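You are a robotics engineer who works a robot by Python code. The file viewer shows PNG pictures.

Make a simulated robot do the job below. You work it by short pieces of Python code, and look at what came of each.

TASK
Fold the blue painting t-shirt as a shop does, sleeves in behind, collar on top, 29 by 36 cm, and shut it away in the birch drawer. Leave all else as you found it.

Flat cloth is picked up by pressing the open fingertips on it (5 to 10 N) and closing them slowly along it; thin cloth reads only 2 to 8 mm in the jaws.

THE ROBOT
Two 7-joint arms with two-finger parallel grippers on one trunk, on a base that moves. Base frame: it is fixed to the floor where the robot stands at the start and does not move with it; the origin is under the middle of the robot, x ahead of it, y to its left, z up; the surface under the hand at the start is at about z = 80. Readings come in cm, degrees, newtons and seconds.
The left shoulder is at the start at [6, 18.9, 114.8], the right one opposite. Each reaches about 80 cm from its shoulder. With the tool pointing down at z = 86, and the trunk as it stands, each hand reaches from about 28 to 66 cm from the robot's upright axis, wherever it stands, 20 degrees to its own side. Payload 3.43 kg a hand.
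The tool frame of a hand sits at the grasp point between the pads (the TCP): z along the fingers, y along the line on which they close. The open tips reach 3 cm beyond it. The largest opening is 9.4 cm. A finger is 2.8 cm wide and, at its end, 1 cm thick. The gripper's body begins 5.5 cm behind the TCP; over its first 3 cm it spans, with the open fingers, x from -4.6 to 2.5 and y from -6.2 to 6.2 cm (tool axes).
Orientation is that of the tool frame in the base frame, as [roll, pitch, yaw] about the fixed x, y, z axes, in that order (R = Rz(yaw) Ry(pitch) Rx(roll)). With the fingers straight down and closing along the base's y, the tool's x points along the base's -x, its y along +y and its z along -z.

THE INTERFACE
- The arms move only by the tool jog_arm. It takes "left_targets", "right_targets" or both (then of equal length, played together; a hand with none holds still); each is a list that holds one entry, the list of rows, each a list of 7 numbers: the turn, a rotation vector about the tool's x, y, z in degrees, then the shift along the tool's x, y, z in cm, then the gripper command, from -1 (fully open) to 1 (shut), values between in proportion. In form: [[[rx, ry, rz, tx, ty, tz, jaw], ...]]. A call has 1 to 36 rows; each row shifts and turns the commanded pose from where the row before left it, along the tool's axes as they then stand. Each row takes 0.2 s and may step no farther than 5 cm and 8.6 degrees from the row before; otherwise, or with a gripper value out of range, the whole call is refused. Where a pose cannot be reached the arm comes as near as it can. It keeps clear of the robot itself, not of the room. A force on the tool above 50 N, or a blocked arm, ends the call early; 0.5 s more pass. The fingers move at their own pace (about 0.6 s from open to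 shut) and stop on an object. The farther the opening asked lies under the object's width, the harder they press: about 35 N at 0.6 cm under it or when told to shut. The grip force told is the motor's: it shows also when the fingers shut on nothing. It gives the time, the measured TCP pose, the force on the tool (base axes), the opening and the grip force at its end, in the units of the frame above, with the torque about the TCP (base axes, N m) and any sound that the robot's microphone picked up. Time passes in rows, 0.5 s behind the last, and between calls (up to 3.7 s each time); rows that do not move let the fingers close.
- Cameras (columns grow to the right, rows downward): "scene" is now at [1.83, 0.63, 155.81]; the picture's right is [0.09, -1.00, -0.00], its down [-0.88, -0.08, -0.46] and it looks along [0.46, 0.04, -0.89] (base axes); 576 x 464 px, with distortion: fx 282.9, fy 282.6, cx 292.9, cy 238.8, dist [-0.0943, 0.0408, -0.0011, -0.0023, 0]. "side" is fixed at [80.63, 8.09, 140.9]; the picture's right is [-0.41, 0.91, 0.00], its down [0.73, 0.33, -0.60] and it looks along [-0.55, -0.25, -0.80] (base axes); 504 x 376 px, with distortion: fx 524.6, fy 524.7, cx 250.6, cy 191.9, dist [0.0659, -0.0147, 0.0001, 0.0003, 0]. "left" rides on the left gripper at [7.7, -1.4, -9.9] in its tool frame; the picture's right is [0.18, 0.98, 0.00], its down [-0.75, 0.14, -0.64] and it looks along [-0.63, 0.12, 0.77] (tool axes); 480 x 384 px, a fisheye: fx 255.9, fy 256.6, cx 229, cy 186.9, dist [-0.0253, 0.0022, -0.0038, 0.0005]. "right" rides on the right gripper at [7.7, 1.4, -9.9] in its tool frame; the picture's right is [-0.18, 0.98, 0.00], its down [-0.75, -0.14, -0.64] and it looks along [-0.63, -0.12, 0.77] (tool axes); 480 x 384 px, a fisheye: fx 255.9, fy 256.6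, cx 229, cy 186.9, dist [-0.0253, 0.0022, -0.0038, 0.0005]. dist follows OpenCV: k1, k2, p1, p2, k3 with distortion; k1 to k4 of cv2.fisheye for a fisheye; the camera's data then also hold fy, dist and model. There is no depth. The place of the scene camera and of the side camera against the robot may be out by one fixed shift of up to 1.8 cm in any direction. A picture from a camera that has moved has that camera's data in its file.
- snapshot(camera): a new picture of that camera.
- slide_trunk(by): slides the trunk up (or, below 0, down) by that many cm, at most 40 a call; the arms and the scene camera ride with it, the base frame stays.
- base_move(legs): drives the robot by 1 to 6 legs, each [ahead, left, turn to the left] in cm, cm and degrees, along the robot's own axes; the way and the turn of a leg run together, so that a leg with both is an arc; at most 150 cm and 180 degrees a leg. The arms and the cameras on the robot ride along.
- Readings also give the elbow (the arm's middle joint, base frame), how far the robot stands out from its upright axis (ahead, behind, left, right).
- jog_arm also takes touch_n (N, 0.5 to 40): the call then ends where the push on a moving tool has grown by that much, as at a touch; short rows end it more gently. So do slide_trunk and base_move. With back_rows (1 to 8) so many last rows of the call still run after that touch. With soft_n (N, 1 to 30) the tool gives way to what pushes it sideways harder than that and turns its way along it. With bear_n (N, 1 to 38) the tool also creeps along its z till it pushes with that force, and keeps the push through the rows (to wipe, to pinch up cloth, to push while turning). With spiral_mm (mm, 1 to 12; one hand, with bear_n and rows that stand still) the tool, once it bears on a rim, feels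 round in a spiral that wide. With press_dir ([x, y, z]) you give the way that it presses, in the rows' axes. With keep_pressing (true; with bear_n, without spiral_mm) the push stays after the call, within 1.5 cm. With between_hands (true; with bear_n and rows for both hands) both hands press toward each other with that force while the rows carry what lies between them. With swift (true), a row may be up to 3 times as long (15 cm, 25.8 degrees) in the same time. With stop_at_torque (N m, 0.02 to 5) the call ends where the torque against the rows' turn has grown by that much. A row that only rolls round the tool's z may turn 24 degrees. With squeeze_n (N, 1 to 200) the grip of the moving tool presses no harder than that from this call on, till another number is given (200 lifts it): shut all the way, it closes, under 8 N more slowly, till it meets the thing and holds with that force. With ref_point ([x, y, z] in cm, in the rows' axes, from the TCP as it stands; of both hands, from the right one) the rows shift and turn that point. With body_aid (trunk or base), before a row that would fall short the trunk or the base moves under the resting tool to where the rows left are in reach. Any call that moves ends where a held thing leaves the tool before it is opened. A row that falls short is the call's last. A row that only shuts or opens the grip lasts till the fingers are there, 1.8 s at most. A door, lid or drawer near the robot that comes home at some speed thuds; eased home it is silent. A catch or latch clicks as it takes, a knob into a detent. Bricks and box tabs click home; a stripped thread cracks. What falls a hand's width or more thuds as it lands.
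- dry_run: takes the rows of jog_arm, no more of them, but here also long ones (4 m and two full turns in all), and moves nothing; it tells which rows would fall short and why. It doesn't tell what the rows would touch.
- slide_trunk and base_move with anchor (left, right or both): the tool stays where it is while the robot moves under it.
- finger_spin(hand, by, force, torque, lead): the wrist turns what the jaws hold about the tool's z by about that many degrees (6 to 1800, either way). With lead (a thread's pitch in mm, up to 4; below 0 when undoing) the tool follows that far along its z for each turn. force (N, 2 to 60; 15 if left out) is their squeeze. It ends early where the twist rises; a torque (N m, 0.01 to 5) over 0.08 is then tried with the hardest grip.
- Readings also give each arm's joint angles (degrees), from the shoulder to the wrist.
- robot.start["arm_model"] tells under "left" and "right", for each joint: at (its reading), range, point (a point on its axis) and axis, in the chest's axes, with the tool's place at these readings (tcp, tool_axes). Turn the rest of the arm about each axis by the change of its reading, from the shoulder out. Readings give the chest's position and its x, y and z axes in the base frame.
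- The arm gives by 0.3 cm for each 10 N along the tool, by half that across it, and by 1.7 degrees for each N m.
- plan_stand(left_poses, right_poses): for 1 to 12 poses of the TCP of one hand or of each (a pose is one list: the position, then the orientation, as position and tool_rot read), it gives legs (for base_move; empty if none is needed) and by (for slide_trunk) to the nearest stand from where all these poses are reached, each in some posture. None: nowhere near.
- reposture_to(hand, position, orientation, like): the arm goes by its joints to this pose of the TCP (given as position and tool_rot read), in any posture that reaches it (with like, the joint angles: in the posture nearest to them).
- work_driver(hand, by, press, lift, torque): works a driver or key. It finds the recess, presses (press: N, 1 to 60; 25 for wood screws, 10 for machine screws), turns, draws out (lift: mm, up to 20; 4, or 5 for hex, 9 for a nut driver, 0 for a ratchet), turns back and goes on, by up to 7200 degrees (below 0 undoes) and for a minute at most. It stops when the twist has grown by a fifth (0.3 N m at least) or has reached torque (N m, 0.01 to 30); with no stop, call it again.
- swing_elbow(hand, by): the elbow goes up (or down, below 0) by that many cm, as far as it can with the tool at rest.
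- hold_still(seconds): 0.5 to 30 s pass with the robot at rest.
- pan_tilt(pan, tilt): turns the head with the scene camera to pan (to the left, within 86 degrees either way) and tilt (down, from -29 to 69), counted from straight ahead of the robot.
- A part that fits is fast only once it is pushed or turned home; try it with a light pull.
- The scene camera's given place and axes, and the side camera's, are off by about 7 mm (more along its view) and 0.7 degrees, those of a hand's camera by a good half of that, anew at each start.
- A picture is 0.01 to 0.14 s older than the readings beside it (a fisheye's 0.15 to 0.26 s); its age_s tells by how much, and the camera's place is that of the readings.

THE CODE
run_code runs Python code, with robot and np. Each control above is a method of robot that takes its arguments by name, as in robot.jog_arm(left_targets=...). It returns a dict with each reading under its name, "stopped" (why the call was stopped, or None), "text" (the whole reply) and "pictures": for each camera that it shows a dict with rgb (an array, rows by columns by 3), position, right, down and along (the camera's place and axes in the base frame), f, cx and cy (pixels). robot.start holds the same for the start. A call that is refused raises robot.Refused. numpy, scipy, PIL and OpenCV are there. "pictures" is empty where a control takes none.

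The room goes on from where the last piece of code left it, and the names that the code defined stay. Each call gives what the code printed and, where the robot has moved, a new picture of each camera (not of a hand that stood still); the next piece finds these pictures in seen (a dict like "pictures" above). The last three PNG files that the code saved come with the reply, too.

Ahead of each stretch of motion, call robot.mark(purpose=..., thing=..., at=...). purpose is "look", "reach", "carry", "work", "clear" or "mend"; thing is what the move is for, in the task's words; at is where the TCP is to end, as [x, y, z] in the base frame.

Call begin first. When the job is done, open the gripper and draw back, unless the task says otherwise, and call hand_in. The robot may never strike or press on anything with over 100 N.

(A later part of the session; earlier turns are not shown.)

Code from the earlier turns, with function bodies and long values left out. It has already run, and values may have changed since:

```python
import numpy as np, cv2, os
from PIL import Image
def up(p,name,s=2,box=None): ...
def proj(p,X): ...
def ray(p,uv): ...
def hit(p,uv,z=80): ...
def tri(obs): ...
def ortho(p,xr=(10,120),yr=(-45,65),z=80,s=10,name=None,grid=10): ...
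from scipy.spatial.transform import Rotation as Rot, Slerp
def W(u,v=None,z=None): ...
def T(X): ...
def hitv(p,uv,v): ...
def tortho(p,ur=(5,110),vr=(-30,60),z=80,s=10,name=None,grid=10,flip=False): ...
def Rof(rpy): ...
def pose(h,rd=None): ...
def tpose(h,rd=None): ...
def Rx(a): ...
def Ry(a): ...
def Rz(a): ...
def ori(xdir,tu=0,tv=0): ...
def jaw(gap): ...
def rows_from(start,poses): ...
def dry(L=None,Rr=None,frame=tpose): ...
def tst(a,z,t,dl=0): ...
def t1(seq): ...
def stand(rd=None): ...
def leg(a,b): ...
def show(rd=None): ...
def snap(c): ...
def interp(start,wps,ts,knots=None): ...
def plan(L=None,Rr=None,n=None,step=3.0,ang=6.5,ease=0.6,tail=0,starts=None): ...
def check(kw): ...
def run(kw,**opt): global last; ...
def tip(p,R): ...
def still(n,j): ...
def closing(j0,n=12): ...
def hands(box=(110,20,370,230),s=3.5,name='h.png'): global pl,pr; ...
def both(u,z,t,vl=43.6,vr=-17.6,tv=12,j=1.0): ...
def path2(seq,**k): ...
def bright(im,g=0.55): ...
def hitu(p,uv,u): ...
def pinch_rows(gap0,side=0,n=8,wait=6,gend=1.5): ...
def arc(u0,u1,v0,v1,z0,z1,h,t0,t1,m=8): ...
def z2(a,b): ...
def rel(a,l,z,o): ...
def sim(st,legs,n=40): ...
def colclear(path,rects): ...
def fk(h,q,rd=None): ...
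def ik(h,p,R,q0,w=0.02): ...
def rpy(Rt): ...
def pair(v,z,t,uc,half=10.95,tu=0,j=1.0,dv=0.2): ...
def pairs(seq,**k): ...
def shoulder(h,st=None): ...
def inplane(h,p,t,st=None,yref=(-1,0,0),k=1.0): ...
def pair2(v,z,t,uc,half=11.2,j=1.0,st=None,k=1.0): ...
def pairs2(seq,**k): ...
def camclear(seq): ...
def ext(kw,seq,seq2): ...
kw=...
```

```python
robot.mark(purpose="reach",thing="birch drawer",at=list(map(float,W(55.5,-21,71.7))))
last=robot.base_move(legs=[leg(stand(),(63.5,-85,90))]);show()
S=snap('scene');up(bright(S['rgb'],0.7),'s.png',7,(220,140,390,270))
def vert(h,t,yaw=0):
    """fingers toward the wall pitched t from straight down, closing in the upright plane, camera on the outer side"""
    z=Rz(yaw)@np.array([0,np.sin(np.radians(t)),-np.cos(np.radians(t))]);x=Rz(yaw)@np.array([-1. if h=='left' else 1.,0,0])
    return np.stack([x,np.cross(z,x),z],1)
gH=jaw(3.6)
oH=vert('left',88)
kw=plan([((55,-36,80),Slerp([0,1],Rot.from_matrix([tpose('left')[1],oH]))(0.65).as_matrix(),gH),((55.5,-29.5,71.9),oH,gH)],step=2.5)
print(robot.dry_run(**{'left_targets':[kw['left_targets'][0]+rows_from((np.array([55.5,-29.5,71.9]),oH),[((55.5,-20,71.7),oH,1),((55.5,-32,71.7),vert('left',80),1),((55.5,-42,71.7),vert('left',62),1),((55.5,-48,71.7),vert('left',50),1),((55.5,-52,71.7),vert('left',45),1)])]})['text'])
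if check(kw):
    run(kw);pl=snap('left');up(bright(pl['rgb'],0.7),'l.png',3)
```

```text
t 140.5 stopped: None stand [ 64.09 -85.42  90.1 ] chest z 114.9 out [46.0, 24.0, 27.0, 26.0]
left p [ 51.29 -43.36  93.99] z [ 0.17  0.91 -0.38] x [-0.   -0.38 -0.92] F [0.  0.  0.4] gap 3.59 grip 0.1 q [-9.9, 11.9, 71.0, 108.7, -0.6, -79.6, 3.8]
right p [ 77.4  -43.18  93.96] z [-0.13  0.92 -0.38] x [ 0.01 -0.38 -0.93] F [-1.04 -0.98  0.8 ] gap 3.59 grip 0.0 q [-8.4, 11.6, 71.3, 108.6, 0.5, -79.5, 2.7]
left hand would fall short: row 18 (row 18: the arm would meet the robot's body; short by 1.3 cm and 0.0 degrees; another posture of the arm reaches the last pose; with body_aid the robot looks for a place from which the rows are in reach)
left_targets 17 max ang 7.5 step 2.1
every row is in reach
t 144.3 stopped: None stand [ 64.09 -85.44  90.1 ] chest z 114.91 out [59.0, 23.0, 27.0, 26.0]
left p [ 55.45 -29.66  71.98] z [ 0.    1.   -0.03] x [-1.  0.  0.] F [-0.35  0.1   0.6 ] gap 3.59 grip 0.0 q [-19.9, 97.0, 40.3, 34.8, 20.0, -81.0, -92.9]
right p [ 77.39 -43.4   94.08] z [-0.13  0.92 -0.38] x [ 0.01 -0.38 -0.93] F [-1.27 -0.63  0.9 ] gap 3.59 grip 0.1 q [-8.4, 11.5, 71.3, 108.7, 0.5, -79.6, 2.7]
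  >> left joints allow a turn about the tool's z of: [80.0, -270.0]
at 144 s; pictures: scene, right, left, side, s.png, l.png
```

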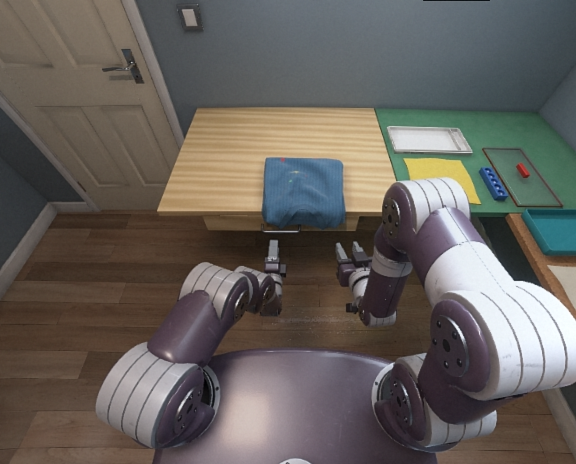

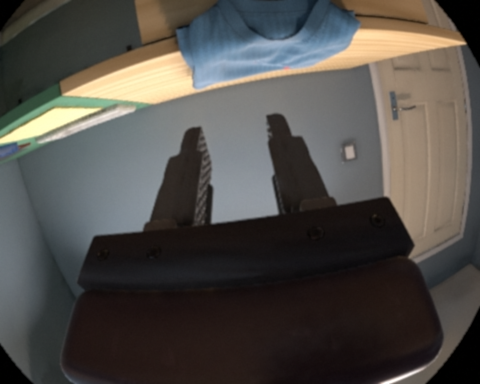

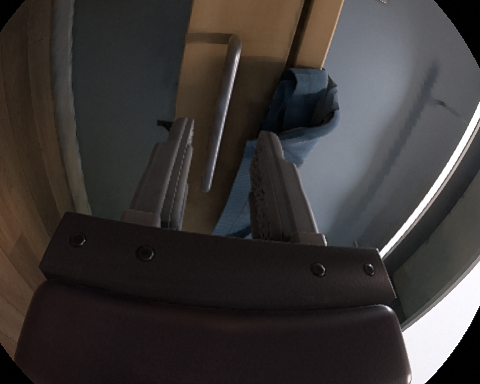

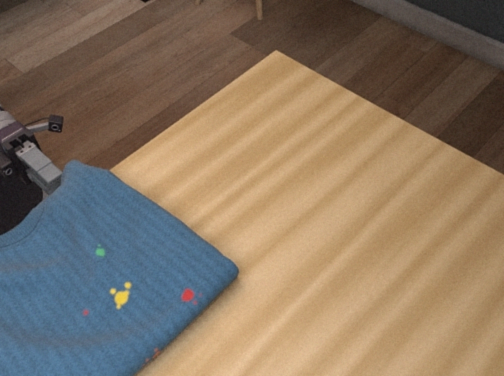

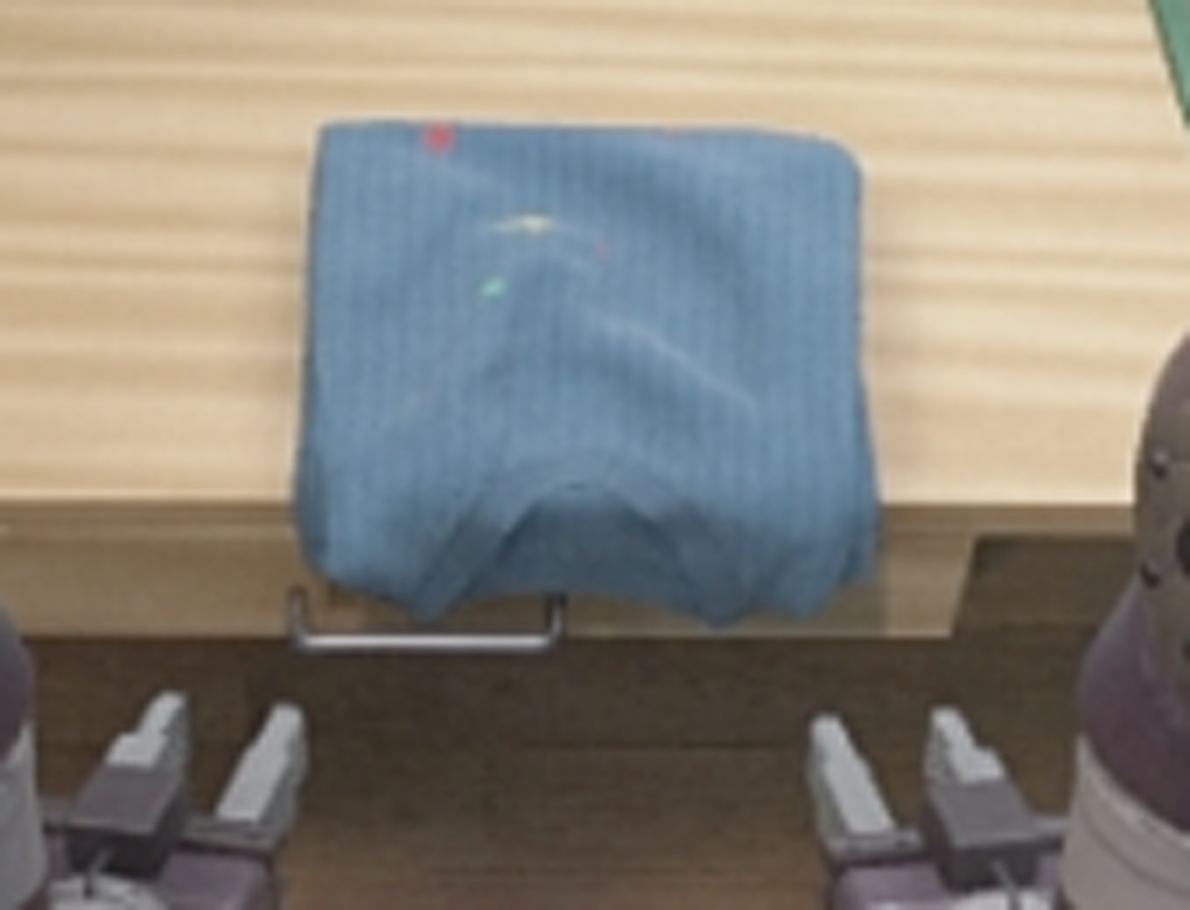

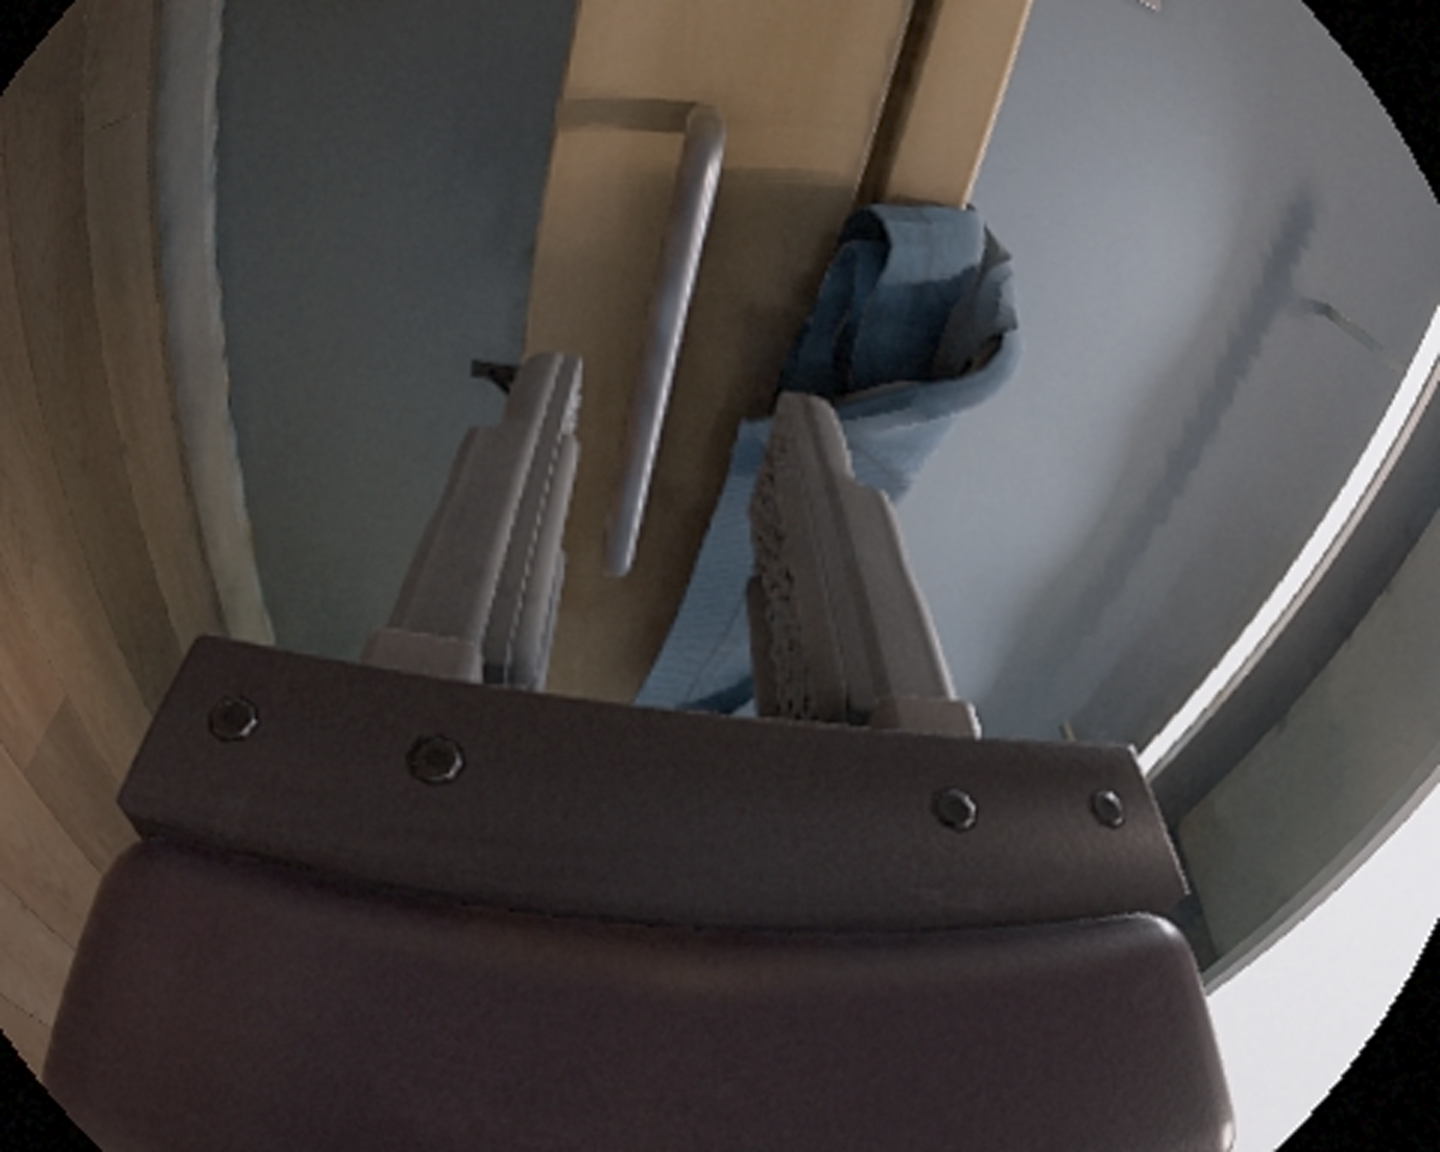

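```python
S=snap('scene')
print('bar',hitv(pl,[(706/3,125/3),(665/3,340/3),(620/3,565/3)],-21))
X1,e=tri([(pl,(706/3,125/3)),(S,(263.5,231.3))]);print(T(X1),e)
X2,e=tri([(pl,(620/3,565/3)),(S,(298.5,231.3))]);print(T(X2),e)
X3,e=tri([(pl,(740/3,422/3)),(S,(281,228.5))]);print('neck pt',T(X3),e)
print('front top/bottom',hitv(pl,[(880/3,130/3),(555/3,120/3),(985/3,130/3),(905/3,130/3)],-17))
for dz in (5,8,12):
    seq=[((54.5,-27,71.7+dz),oH,gH),((54.5,-22,71.7+dz),oH,1),((54.5,-32,71.7+dz),vert('left',82),1),((54.5,-42,71.7+dz),vert('left',66),1),((54.5,-48,71.7+dz),vert('left',55),1),((54.5,-52,71.7+dz),vert('left',45),1)]
    print(dz);dry(seq)
```

```text
bar [[ 50.   -21.    71.12]
 [ 55.84 -21.    71.14]
 [ 63.74 -21.    70.99]]
[ 51.43 -18.71  70.9 ] [array([-5.7, 12.6]), array([-3. , -0.7])]
[ 65.72 -18.91  70.94] [array([-0.8,  1.2]), array([-0.3, -0.3])]
neck pt [ 59.03 -19.58  73.71] [array([-2. ,  3.2]), array([-0.8, -0.5])]
front top/bottom [[ 49.44 -17.    76.09]
 [ 51.   -17.    66.85]
 [ 48.44 -17.    79.17]
 [ 49.22 -17.    76.81]]
5
every row is in reach
8
every row is in reach
12
left hand would fall short: row 6 (row 6: the arm would meet the robot's body; short by 1.6 cm and 4.0 degrees; the last pose is in reach with the trunk moved by 5.0 cm; with body_aid the robot looks for a place from which the rows are in reach)
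at 144 s; pictures: scene, side
```

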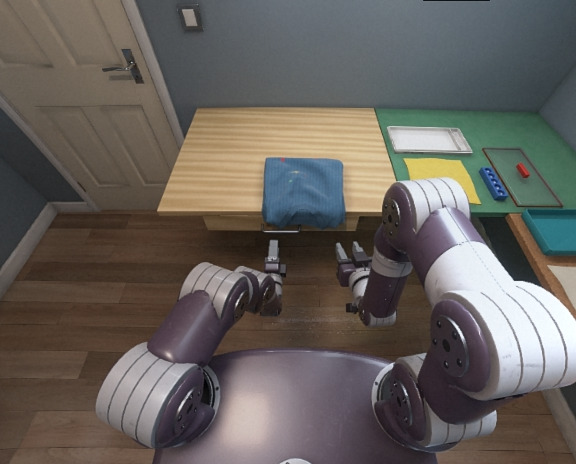

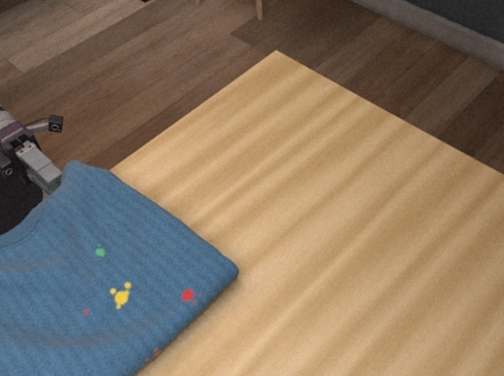

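```python
last=robot.slide_trunk(by=-6,anchor='both');show()
oH=vert('left',90);g26=jaw(2.7)
kw=plan([((54.2,-26,71.1),oH,g26),((54.2,-21.8,71.1),oH,g26)],step=1.2)
if check(kw):
    run(kw,touch_n=6)
    pl=snap('left');up(bright(pl['rgb'],0.7),'l.png',4,(100,0,380,260))
    print('bar',hitv(pl,[(229,120)],-20.7))
```

```text
t 146.2 stopped: None stand [ 64.09 -85.44  90.1 ] chest z 114.23 out [59.0, 23.0, 27.0, 26.0]
left p [ 55.5  -29.69  72.11] z [ 0.    1.   -0.03] x [-1.  0.  0.] F [-0.13  0.06  0.4 ] gap 3.59 grip 0.1 q [-20.0, 94.8, 39.9, 38.9, 20.0, -82.3, -92.3]
right p [ 77.44 -43.41  94.16] z [-0.13  0.92 -0.38] x [ 0.01 -0.38 -0.93] F [-0.85 -0.6   0.9 ] gap 3.59 grip 0.0 q [-8.3, 7.9, 72.6, 109.1, 0.3, -77.7, 2.7]
  >> right hand out of reach, approached as far as the arm can: row 1
left_targets 8 max ang 0.6 step 1.3
left hand would fall short: row 8 (row 8: the arm would meet the robot's body; short by 0.4 cm and 0.0 degrees; the last pose is in reach with the trunk moved by -5.0 cm; with body_aid the robot looks for a place from which the rows are in reach)
at 146 s; pictures: scene, side
```

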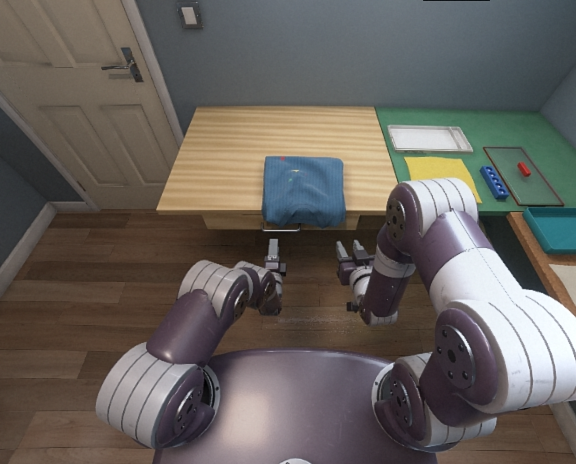

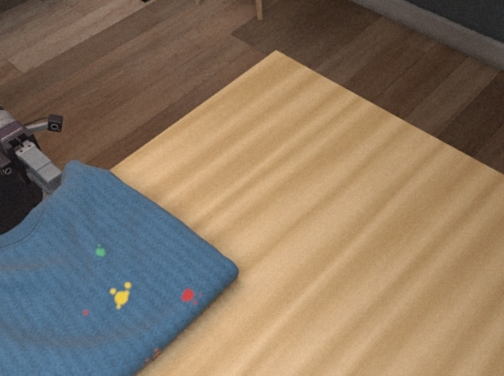

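```python
last=robot.slide_trunk(by=-5.5,anchor='left');show()
oH=vert('left',90);g26=jaw(2.7)
kw=plan([((54.2,-26,71.1),oH,g26),((54.2,-21.8,71.1),oH,g26)],step=1.2)
if check(kw):
    run(kw,touch_n=6)
    pl=snap('left');up(bright(pl['rgb'],0.7),'l.png',4,(100,0,380,260))
```

```text
t 148.7 stopped: None stand [ 64.09 -85.44  90.1 ] chest z 112.1 out [59.0, 23.0, 27.0, 26.0]
left p [ 55.52 -29.72  72.22] z [ 0.    1.   -0.03] x [-1.  0.  0.] F [-0.06  0.19  0.3 ] gap 3.59 grip 0.1 q [-20.1, 88.4, 41.9, 45.7, 20.0, -84.5, -91.5]
right p [ 77.45 -43.39  90.51] z [-0.13  0.92 -0.38] x [ 0.01 -0.38 -0.93] F [-0.85 -0.92  0.9 ] gap 3.59 grip 0.1 q [-8.2, 8.6, 77.2, 103.9, 0.3, -77.7, 2.7]
  >> right hand out of reach, approached as far as the arm can: row 1
left_targets 8 max ang 0.6 step 1.3
every row is in reach
t 152.5 stopped: None stand [ 64.09 -85.44  90.1 ] chest z 112.1 out [67.0, 23.0, 27.0, 26.0]
left p [ 54.2  -21.8   71.14] z [0. 1. 0.] x [-1.  0.  0.] F [-0.22  0.03  0.5 ] gap 2.69 grip 0.0 q [-14.2, 105.3, 23.9, 30.0, 15.0, -70.2, -95.5]
right p [ 77.44 -43.38  90.51] z [-0.13  0.92 -0.38] x [ 0.01 -0.38 -0.93] F [-0.76 -0.57  0.9 ] gap 3.59 grip 0.0 q [-8.2, 8.6, 77.2, 103.9, 0.3, -77.8, 2.7]
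  >> left joints allow a turn about the tool's z of: [70.0, -270.0]
at 152 s; pictures: scene, right, left, side, l.png
```

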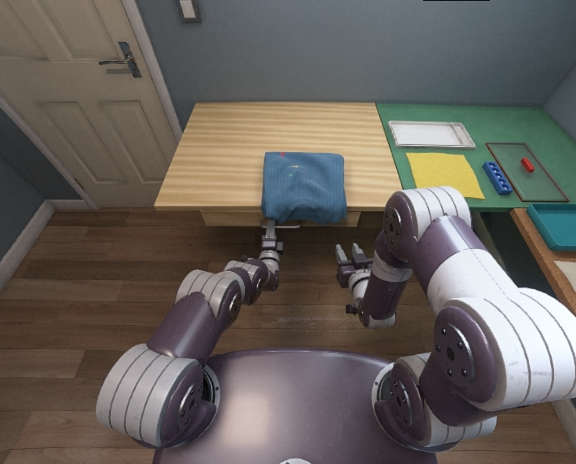

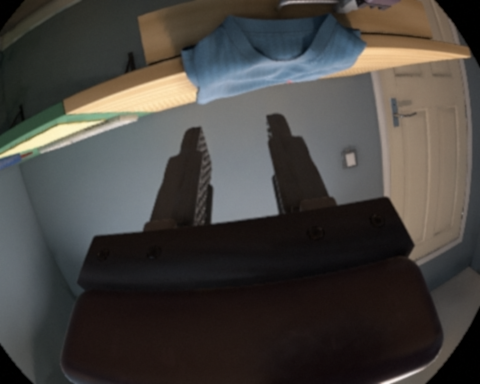

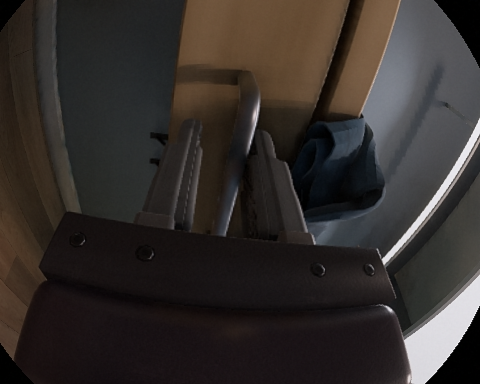

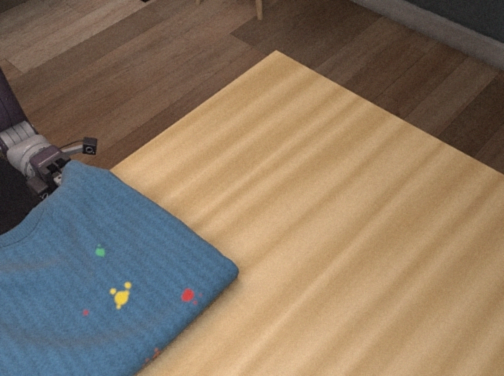

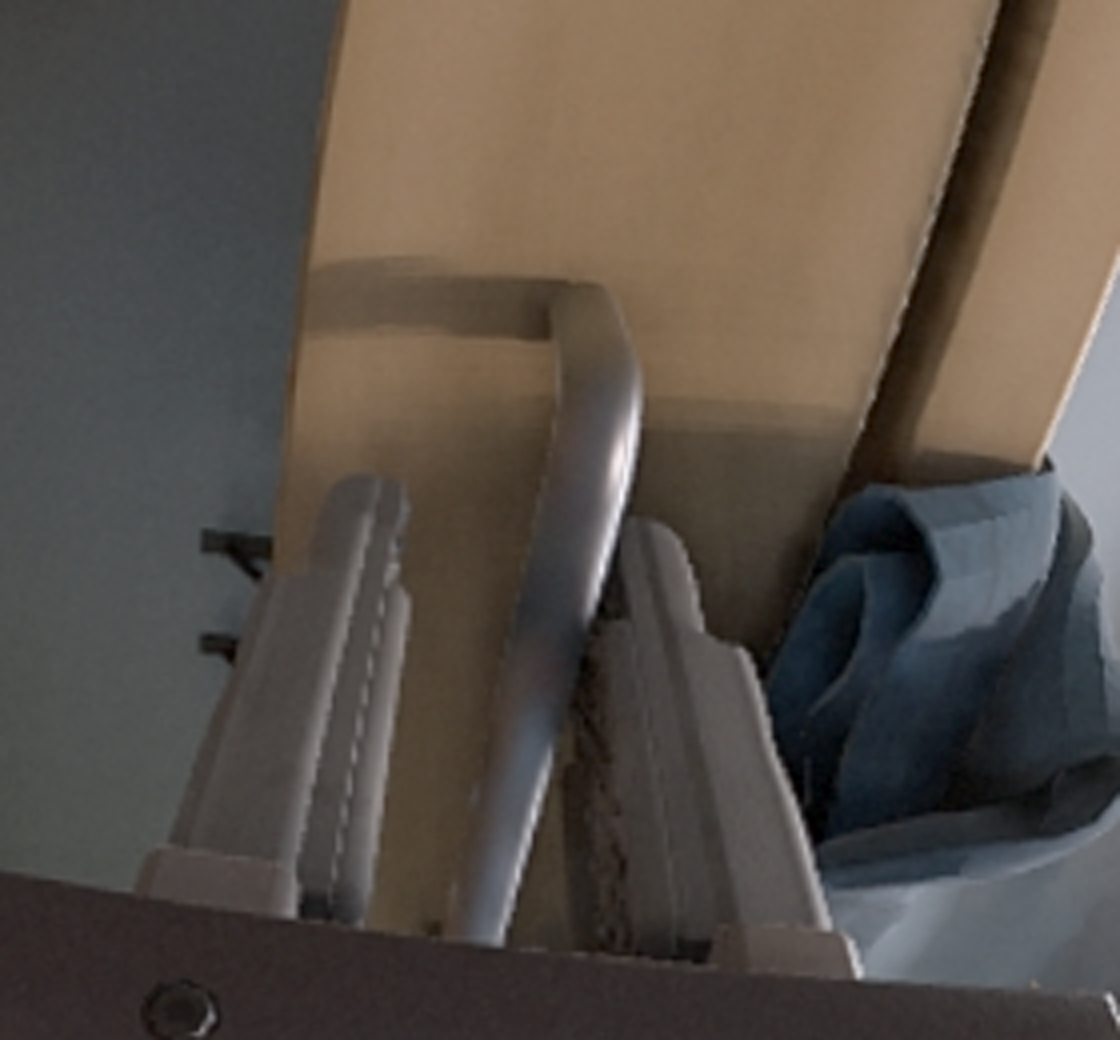

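```python
for v in(-21.5,-21,-20.5,-20): print(v,hitv(pl,[(249,107),(237,165),(221,228)],v).ravel())
robot.mark(purpose="work",thing="birch drawer",at=list(map(float,W(54.2,-52,71.1))))
run(dict(left_targets=[still(3,1.0)]))
if last['left_finger_gap']>0.5:
    p0,R0=tpose('left')
    kw=plan([(p0+np.array([0,-10,0]),R0,1.0)],step=1.0)
    if check(kw):
        run(kw,soft_n=8)
        S=snap('scene');up(bright(S['rgb'],0.7),'s.png',5,(180,130,400,300))
```

```text
-21.5 [ 50.41 -21.5   71.26  53.51 -21.5   71.36  58.3  -21.5   71.33]
-21 [ 50.6  -21.    71.34  53.86 -21.    71.44  58.88 -21.    71.41]
-20.5 [ 50.79 -20.5   71.42  54.2  -20.5   71.52  59.45 -20.5   71.49]
-20 [ 50.98 -20.    71.5   54.54 -20.    71.61  60.03 -20.    71.58]
t 153.4 stopped: None stand [ 64.09 -85.45  90.1 ] chest z 112.11 out [67.0, 23.0, 27.0, 26.0]
left p [ 54.23 -21.67  71.74] z [0.   1.   0.02] x [-1.  0.  0.] F [ 0.13 -1.01 14.  ] gap 0.97 grip 34.6 q [-14.1, 104.8, 23.9, 30.2, 14.9, -70.5, -95.4]
right p [ 77.47 -43.48  90.54] z [-0.13  0.92 -0.37] x [ 0.01 -0.38 -0.93] F [-0.79 -1.11  1.1 ] gap 3.59 grip 0.1 q [-8.2, 8.7, 77.2, 103.7, 0.3, -77.7, 2.7]
  >> left joints allow a turn about the tool's z of: [70.0, -270.0]
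left_targets 12 max ang 0.0 step 1.1
every row is in reach
t 156.3 stopped: None stand [ 64.09 -85.44  90.1 ] chest z 112.09 out [58.0, 23.0, 27.0, 26.0]
left p [ 54.3  -31.11  71.82] z [ 0.    1.   -0.03] x [-1.  0.  0.] F [ 0.86 14.51 -2.7 ] gap 0.97 grip 34.9 q [-18.9, 87.7, 44.2, 47.1, 18.8, -87.6, -90.3]
right p [ 77.48 -43.32  90.48] z [-0.13  0.92 -0.38] x [ 0.01 -0.38 -0.93] F [-0.92 -0.73  0.9 ] gap 3.59 grip 0.1 q [-8.3, 8.4, 77.3, 104.1, 0.3, -77.9, 2.7]
  >> left joints allow a turn about the tool's z of: [80.0, -260.0]
at 157 s; pictures: scene, left, side, s.png
```

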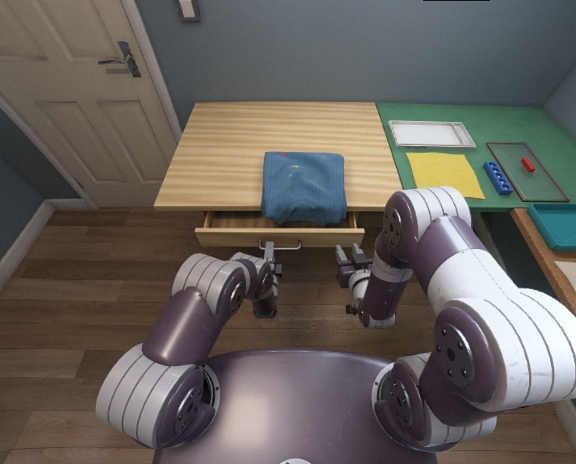

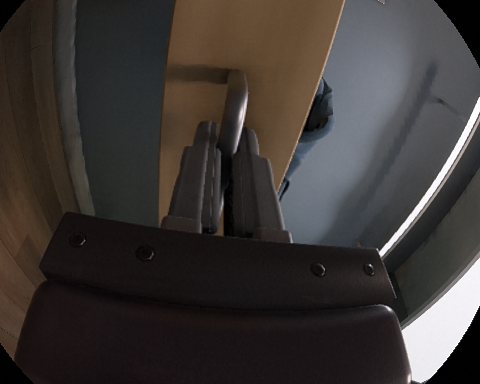

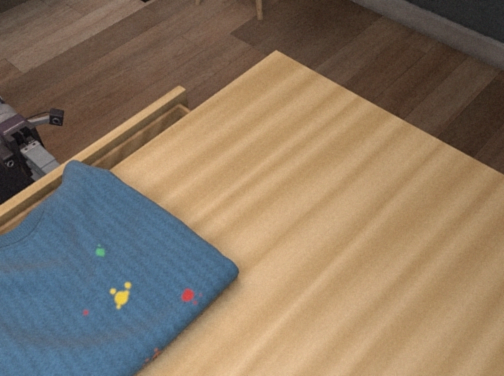

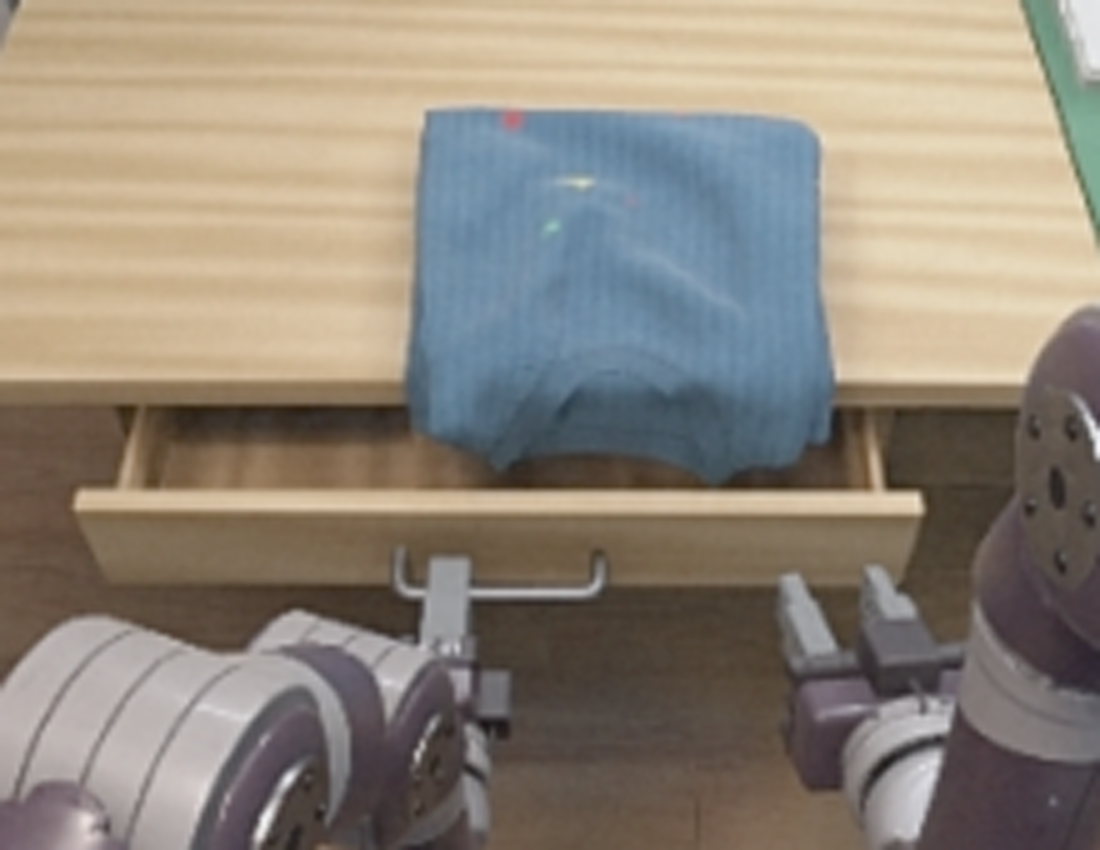

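```python
p0,R0=tpose('left')
for d in (15,13,11,9):
    kw=plan([(np.array([54.3,p0[1]-d,71.75]),vert('left',87),1.0)],step=1.3)
    if check(kw):
        run(kw,soft_n=8);break
S=snap('scene');up(bright(S['rgb'],0.7),'s.png',5,(170,130,410,330))
```

```text
left_targets 14 max ang 0.1 step 1.4
every row is in reach
t 161.2 stopped: None stand [ 64.09 -85.44  90.1 ] chest z 112.1 out [46.0, 23.0, 28.0, 26.0]
left p [ 54.36 -46.17  71.9 ] z [-0.01  1.   -0.04] x [-1.   -0.01  0.  ] F [ 0.04 13.5   3.6 ] gap 0.97 grip 35.1 q [-37.4, 82.7, 60.7, 57.6, 39.3, -104.1, -77.0]
right p [ 77.5  -43.35  90.48] z [-0.13  0.92 -0.38] x [ 0.01 -0.38 -0.93] F [-1.08 -0.88  1.2 ] gap 3.59 grip 0.1 q [-8.3, 8.6, 77.3, 103.9, 0.3, -77.8, 2.7]
  >> left joints allow a turn about the tool's z of: [100.0, -70.0]
at 161 s; pictures: scene, left, side, s.png
```

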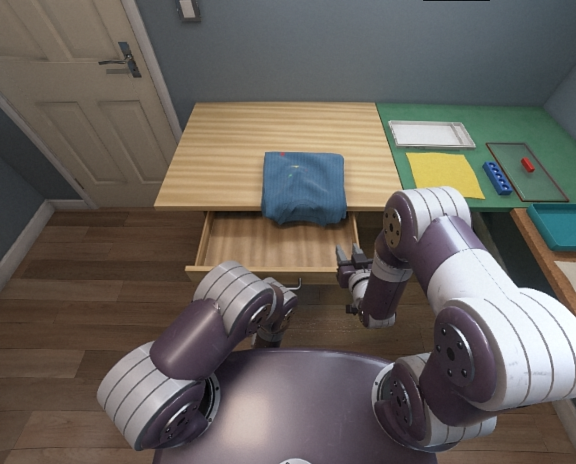

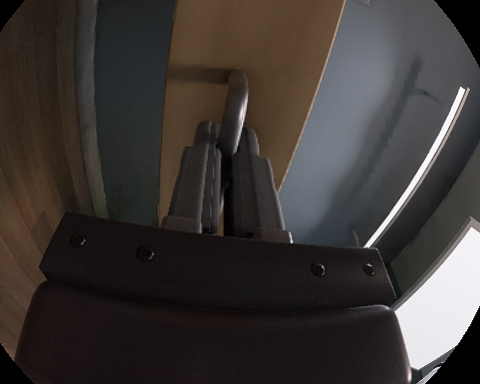

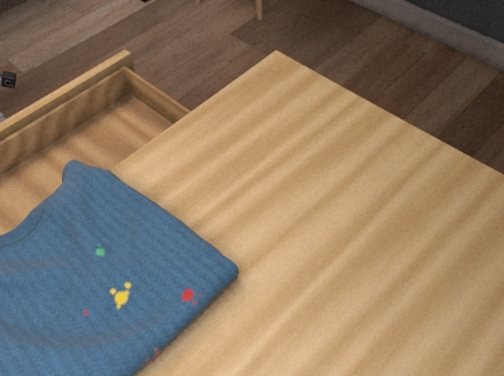

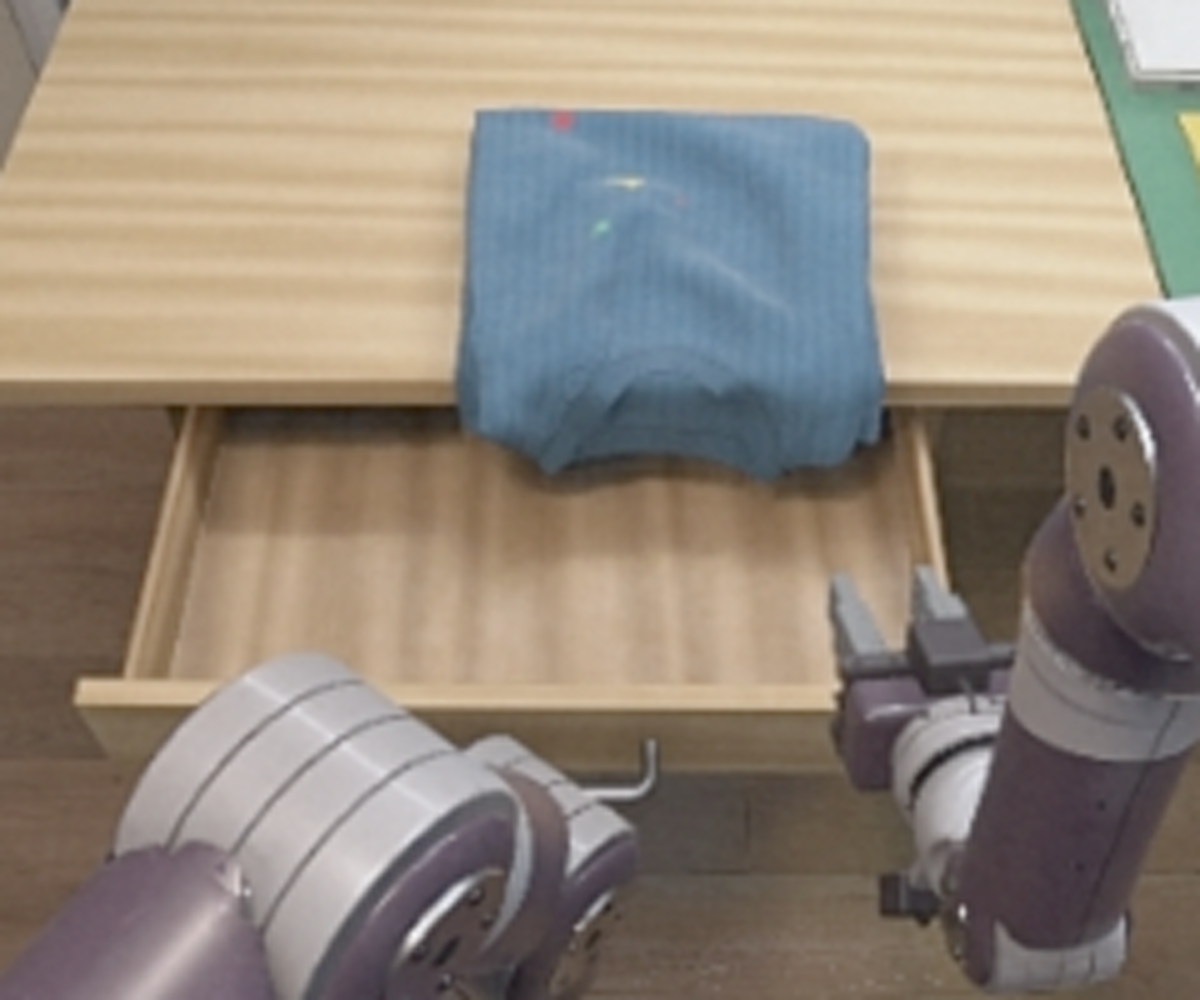

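```python
st=stand()
last=robot.base_move(legs=[leg(st,(st[0],st[1]-25,st[2]))],touch_n=12);show()
S=snap('scene');up(bright(S['rgb'],0.7),'s.png',5,(170,100,410,330))
```

```text
t 165.8 stopped: stopped in leg 1: the force on the tool changed by as much as was asked; the commanded pose now lies on the row's line, as far along as the tool got stand [  63.82 -100.14   90.1 ] chest z 112.1 out [46.0, 25.0, 28.0, 26.0]
left p [ 54.41 -61.08  71.92] z [-0.01  1.   -0.05] x [-1.   -0.01  0.  ] F [ 1.96 -2.72 -0.7 ] gap 0.97 grip 35.7 q [-37.7, 82.4, 60.9, 57.8, 39.1, -104.0, -76.9]
right p [ 77.38 -58.    90.51] z [-0.13  0.92 -0.38] x [ 0.01 -0.38 -0.93] F [-0.92 -1.04  1.2 ] gap 3.59 grip 0.0 q [-8.2, 8.7, 77.2, 103.8, 0.3, -77.6, 2.7]
  >> stopped in leg 1: the force on the tool changed by as much as was asked; the commanded pose now lies on the row's line, as far along as the tool got
at 166 s; pictures: scene, right, left, side, s.png
```

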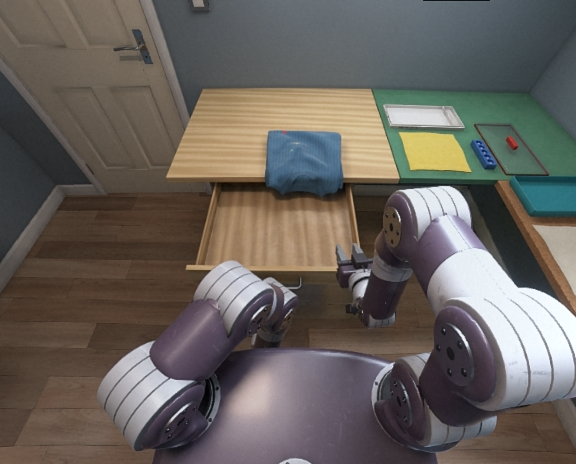

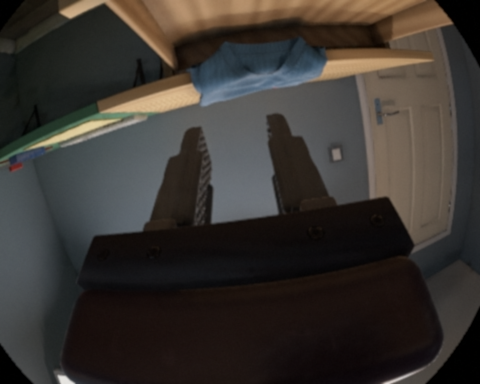

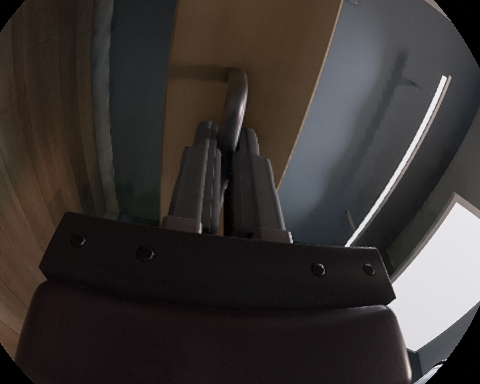

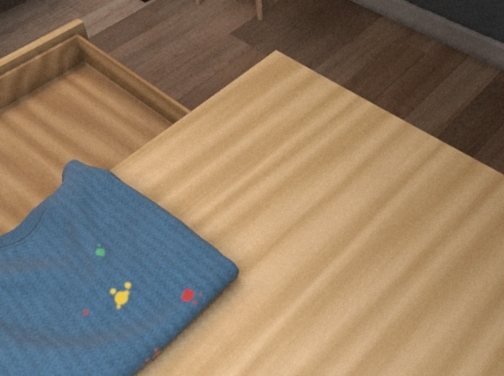

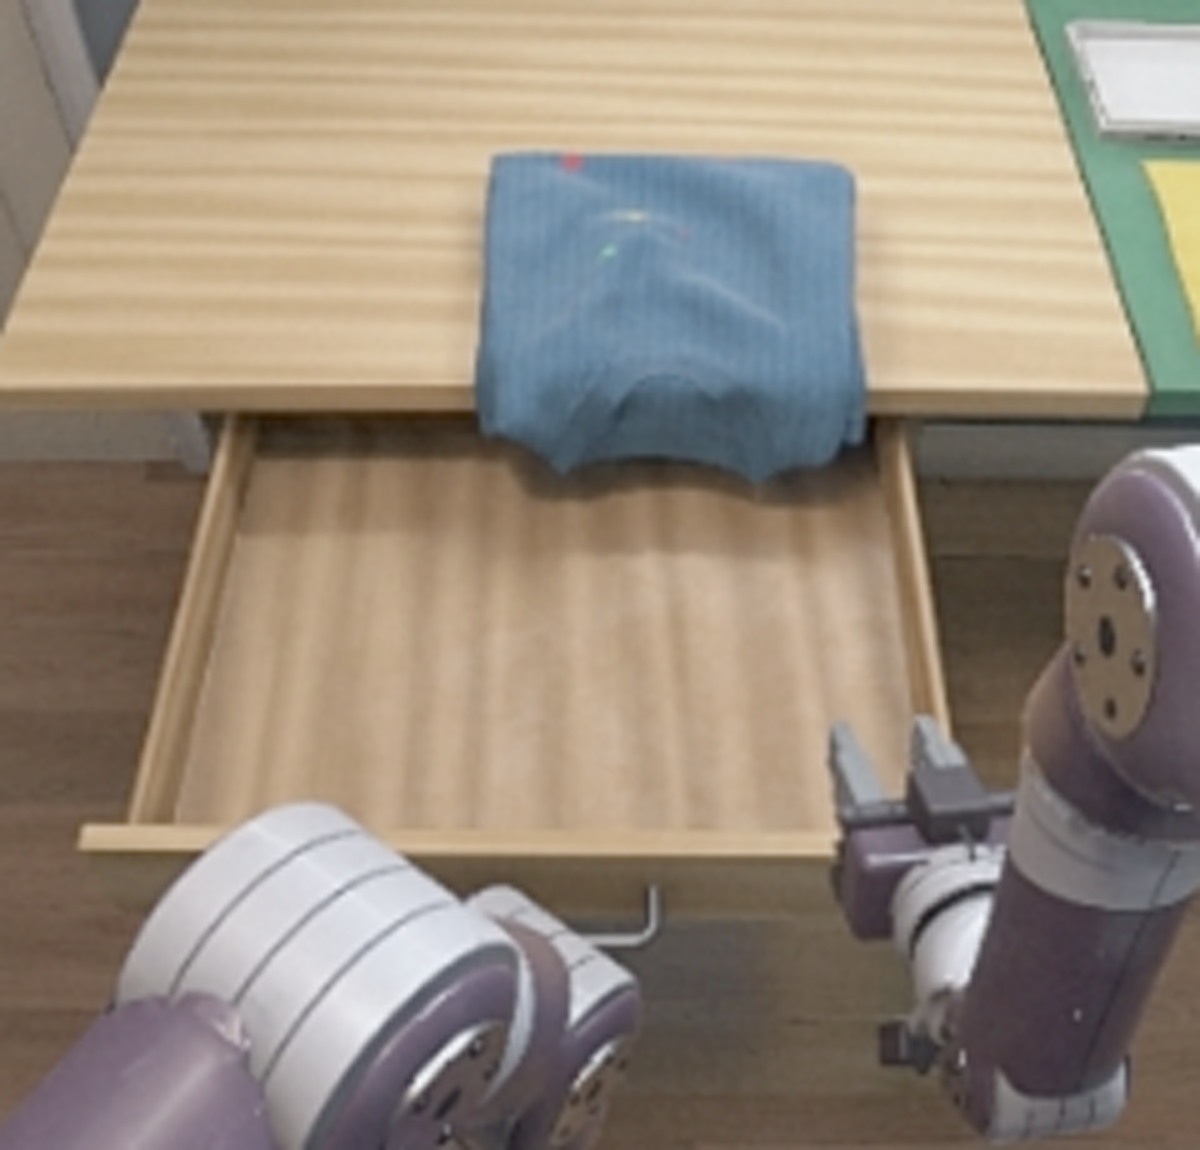

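```python
pr=snap('right');up(bright(pr['rgb'],0.6),'r.png',4,(60,0,460,160))
D=snap('side');up(bright(D['rgb'],0.7),'d.png',4,(0,0,260,260))
a=tortho(S,(20,95),(-65,0),z=76.5,s=11,grid=5);b=tortho(S,(20,95),(-65,0),z=67.5,s=11,grid=5);Image.fromarray(bright(np.hstack([a,b]),0.75)).save('o1.png')
print(T(pr['position']))
```

```text
[ 77.26 -70.26  87.14]
at 166 s; pictures: r.png, d.png, o1.png
```

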